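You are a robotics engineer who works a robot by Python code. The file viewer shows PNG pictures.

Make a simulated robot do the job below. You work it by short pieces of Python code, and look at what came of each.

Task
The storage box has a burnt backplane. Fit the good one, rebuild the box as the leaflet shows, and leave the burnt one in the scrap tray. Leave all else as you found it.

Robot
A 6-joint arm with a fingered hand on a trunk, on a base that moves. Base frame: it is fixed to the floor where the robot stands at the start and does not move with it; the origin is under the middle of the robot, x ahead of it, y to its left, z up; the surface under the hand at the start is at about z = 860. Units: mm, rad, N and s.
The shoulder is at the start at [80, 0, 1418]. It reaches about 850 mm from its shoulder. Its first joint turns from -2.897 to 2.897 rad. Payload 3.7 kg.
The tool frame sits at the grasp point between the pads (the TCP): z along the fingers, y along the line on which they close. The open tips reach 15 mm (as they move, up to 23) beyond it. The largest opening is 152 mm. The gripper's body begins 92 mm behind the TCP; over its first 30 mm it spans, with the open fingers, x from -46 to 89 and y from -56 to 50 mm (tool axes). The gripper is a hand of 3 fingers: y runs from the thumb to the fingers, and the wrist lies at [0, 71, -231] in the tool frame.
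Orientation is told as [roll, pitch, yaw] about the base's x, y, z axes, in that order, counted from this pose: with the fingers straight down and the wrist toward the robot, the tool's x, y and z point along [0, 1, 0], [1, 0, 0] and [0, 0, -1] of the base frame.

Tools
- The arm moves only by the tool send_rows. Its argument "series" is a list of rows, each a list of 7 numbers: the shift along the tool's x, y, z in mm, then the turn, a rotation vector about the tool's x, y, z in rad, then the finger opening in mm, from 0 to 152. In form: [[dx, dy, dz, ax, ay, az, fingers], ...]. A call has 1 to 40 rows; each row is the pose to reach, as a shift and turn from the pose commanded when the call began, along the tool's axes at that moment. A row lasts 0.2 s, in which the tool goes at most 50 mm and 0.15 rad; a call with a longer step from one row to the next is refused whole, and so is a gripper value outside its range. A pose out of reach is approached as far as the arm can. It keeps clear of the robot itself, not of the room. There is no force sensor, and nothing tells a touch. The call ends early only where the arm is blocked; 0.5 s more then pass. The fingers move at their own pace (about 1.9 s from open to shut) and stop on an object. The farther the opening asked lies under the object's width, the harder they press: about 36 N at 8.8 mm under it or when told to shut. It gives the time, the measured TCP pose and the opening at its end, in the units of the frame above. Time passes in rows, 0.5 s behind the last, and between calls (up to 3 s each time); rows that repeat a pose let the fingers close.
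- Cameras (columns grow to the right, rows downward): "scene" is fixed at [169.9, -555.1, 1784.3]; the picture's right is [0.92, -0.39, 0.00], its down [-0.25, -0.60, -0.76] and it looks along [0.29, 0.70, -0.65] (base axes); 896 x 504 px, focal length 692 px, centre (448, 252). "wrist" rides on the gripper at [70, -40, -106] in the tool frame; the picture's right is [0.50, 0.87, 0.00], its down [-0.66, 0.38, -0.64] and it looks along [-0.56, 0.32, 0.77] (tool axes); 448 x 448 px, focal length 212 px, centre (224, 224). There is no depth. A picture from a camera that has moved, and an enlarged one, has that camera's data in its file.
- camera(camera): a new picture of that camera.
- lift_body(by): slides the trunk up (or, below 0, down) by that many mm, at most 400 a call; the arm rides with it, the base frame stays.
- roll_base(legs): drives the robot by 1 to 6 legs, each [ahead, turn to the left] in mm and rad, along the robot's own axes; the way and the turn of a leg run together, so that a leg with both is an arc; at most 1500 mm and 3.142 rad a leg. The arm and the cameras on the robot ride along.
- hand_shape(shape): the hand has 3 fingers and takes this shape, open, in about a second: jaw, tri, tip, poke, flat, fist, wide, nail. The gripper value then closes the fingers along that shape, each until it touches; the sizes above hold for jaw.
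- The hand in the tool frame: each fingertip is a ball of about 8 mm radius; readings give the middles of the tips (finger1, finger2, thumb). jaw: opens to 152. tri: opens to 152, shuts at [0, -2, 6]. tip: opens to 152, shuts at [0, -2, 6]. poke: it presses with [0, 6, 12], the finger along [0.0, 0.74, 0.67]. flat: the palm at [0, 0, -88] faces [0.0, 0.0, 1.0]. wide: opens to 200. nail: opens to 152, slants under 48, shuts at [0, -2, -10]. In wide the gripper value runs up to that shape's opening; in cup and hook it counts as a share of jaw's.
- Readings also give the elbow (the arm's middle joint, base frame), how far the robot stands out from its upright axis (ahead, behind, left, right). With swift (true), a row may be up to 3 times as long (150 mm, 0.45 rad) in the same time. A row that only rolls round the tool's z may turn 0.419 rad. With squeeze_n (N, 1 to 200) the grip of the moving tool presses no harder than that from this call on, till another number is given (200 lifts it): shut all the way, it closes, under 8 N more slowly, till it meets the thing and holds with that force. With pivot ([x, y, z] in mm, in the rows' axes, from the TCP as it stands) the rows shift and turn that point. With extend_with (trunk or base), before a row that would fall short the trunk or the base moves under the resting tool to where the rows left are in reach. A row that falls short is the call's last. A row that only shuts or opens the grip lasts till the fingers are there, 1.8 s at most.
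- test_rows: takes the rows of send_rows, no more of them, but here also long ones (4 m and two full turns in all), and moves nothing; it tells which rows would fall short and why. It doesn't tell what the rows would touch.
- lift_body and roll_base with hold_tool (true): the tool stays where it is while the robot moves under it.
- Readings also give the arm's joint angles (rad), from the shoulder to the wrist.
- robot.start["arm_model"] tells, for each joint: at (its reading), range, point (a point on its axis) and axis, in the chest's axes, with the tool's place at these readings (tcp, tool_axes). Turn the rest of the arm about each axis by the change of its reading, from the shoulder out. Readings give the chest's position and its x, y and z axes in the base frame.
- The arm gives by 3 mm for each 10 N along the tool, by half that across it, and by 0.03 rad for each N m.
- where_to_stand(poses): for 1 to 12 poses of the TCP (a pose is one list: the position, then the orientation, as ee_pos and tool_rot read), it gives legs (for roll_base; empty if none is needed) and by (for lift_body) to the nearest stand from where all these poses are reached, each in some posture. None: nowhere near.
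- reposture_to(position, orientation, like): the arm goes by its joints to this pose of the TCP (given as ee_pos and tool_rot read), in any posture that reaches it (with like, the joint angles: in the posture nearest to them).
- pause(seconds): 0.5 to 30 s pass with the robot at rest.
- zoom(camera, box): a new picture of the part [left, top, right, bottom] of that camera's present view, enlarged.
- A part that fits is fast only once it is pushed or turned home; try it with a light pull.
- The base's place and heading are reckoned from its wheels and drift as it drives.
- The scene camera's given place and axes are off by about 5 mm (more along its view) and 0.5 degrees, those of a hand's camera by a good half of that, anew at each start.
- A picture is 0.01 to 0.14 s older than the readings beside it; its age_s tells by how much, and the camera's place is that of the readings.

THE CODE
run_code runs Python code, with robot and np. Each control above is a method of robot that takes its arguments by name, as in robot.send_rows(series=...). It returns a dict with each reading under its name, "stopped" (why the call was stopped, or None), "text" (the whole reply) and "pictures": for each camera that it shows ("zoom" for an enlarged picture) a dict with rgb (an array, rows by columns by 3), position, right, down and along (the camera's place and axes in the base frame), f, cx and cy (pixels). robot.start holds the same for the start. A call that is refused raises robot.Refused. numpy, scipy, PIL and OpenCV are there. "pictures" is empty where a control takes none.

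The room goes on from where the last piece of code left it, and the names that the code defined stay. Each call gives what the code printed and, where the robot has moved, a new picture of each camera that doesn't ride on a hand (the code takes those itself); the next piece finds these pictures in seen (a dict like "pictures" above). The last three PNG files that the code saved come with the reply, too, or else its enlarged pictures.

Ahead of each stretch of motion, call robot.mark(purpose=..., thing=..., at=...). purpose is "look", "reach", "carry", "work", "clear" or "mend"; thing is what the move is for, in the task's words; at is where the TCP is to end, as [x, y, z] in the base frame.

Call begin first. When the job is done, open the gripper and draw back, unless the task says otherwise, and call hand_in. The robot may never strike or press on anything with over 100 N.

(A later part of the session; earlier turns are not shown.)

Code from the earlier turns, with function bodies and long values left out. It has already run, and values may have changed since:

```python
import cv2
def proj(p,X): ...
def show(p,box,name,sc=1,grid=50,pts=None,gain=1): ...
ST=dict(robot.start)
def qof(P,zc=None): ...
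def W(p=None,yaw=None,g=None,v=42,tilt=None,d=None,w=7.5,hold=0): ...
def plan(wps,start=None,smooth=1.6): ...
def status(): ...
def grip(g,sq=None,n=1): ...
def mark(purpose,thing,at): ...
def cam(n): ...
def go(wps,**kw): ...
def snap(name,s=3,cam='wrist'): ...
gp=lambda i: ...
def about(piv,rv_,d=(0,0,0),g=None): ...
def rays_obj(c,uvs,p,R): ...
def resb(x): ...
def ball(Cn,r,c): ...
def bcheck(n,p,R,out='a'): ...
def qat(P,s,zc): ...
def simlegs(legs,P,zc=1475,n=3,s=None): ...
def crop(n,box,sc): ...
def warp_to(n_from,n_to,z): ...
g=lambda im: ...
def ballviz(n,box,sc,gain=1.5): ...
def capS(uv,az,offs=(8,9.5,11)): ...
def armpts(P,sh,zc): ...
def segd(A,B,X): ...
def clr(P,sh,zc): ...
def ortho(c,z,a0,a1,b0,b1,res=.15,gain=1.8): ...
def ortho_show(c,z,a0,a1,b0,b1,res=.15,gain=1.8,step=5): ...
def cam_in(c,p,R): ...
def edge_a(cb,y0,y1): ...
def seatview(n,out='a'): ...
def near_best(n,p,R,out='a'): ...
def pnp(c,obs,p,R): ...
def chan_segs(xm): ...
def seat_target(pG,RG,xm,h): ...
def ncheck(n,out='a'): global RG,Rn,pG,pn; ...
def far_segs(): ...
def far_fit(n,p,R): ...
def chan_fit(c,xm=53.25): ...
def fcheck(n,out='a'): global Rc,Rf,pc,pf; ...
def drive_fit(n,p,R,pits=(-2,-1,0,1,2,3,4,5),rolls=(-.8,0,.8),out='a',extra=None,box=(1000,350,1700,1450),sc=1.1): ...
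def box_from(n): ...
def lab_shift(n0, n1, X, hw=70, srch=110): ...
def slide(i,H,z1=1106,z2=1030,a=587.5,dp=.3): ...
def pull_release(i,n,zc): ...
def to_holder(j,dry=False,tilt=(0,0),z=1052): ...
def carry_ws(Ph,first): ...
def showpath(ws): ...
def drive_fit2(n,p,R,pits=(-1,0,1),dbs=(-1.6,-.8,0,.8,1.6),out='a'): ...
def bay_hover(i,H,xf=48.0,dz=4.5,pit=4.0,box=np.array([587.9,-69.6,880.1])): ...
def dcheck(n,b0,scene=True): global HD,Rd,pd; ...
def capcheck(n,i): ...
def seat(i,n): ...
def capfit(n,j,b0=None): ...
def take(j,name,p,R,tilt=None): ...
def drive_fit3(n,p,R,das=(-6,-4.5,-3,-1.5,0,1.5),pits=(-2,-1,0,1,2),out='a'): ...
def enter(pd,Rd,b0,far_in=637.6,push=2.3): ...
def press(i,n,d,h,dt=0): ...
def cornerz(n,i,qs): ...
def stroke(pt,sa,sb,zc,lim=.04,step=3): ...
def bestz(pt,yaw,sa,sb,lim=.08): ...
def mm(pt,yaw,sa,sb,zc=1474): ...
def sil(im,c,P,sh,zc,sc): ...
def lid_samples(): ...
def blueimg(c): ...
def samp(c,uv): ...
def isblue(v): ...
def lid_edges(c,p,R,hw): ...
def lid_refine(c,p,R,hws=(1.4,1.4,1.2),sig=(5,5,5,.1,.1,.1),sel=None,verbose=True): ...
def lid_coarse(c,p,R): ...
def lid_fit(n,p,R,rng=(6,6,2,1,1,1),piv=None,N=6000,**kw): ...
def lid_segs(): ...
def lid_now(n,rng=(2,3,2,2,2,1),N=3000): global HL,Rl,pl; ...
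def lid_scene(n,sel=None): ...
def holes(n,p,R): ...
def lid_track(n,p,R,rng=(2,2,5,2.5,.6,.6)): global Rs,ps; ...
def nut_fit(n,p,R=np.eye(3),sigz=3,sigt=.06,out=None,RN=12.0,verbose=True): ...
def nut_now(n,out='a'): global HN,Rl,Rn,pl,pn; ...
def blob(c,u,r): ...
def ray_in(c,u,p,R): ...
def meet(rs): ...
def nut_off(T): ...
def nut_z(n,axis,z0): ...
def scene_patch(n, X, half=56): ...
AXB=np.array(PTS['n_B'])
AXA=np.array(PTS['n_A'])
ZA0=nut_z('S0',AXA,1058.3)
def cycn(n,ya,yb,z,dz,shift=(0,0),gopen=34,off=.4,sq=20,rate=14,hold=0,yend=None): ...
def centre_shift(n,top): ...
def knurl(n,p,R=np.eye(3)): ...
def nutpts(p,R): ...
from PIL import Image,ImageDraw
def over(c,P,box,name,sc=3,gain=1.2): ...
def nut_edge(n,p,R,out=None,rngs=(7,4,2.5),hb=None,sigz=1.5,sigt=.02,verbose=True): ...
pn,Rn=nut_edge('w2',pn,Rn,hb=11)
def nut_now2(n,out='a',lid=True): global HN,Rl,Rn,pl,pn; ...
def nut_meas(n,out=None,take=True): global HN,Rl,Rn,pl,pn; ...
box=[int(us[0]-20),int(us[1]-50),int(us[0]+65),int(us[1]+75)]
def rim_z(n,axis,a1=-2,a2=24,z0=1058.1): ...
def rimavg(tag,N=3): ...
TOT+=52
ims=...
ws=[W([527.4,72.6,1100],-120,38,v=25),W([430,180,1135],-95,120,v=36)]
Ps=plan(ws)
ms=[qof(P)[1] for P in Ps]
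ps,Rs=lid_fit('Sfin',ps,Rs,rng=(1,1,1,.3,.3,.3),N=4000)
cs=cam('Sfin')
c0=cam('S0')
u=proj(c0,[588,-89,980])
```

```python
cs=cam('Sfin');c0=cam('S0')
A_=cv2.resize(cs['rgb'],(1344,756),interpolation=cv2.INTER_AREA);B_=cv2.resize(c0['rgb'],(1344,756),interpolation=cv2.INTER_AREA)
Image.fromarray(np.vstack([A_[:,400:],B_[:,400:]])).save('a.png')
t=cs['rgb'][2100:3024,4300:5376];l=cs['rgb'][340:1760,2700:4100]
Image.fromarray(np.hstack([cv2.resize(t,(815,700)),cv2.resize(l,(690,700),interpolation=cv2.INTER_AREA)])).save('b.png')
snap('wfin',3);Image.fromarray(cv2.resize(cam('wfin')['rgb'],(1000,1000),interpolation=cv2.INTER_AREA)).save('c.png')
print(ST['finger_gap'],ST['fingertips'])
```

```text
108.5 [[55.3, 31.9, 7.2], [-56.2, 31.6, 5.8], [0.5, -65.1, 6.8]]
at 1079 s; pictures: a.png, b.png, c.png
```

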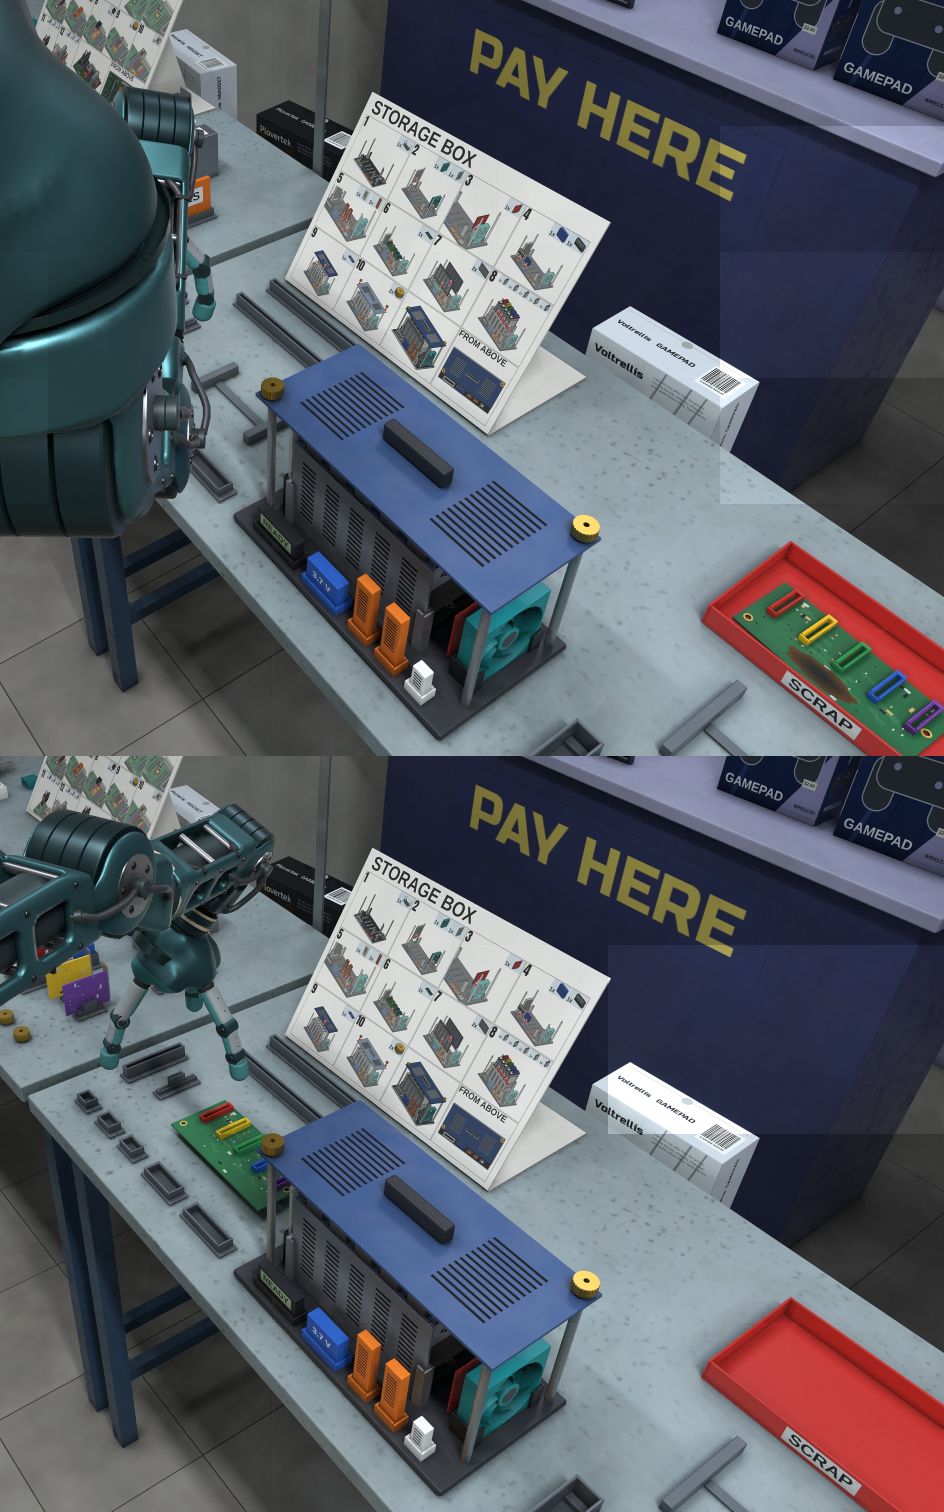

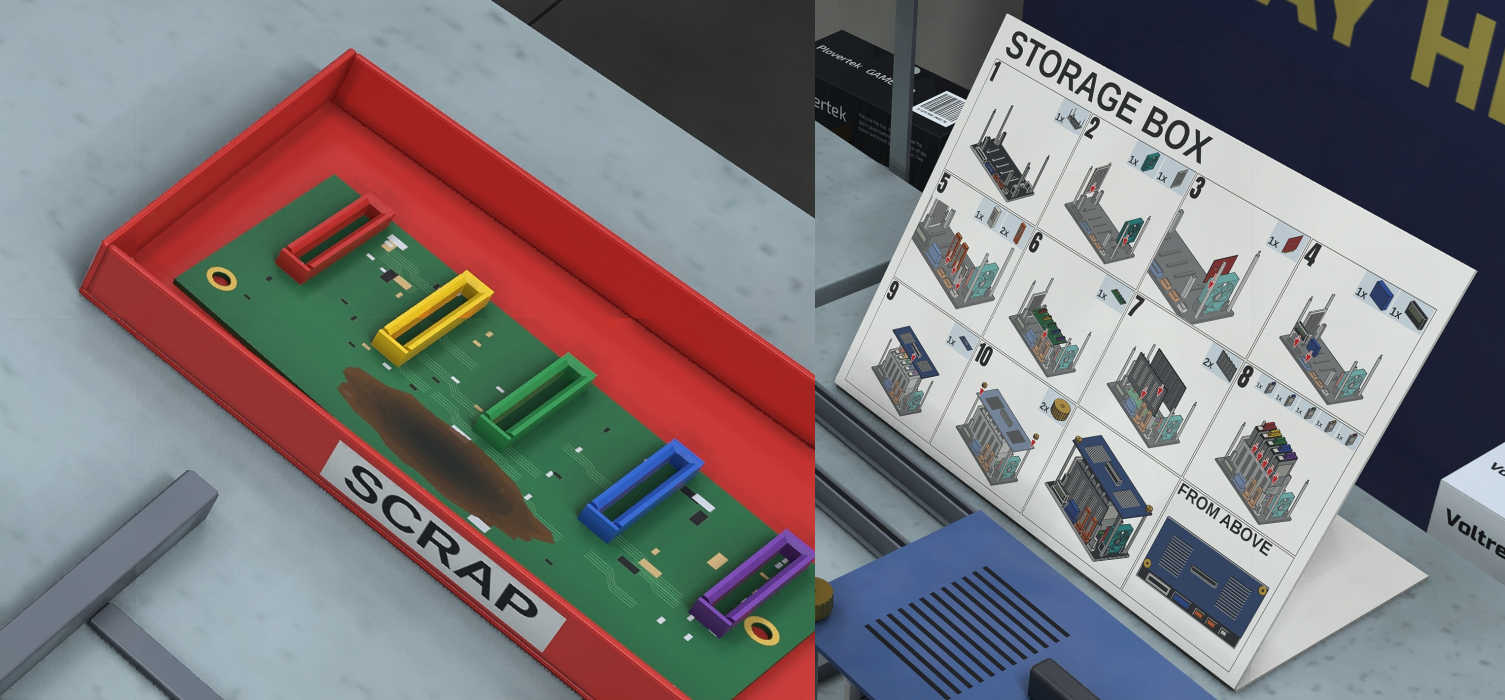

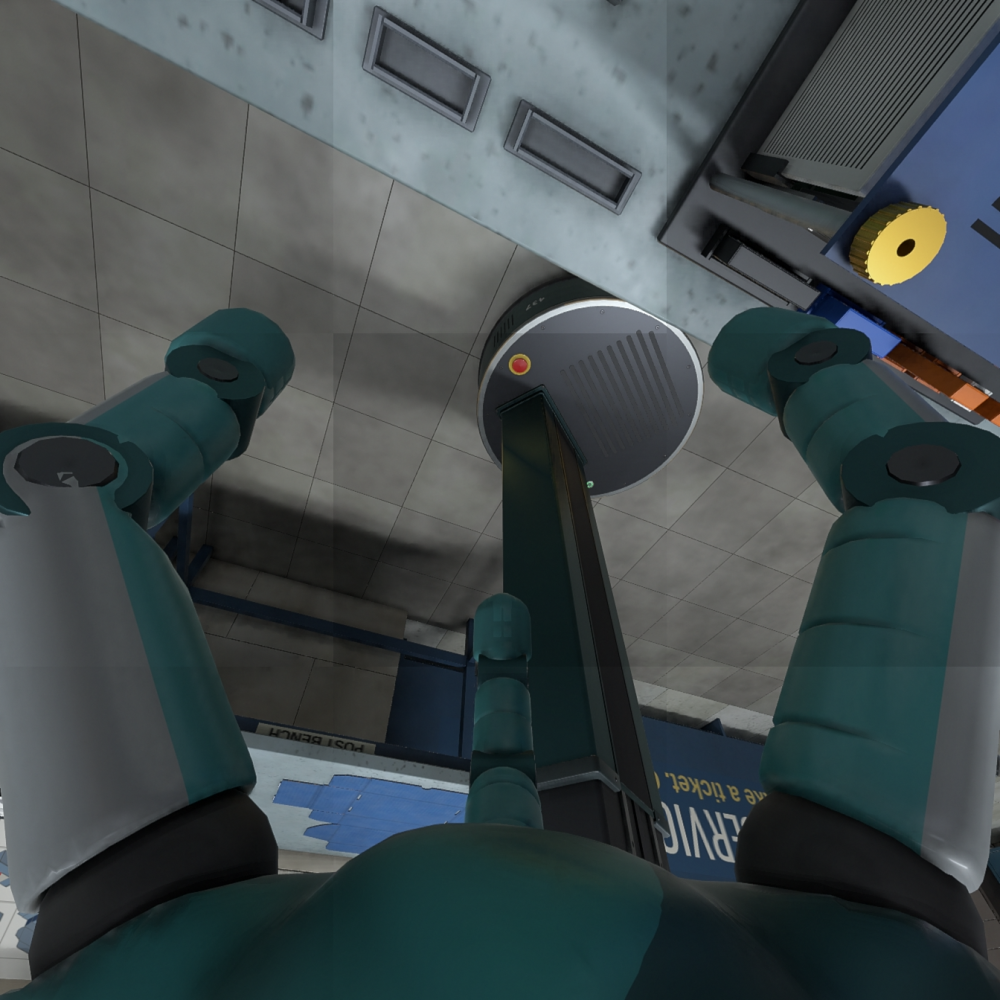

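Request:
hand_in()

```text
Handed in.
```

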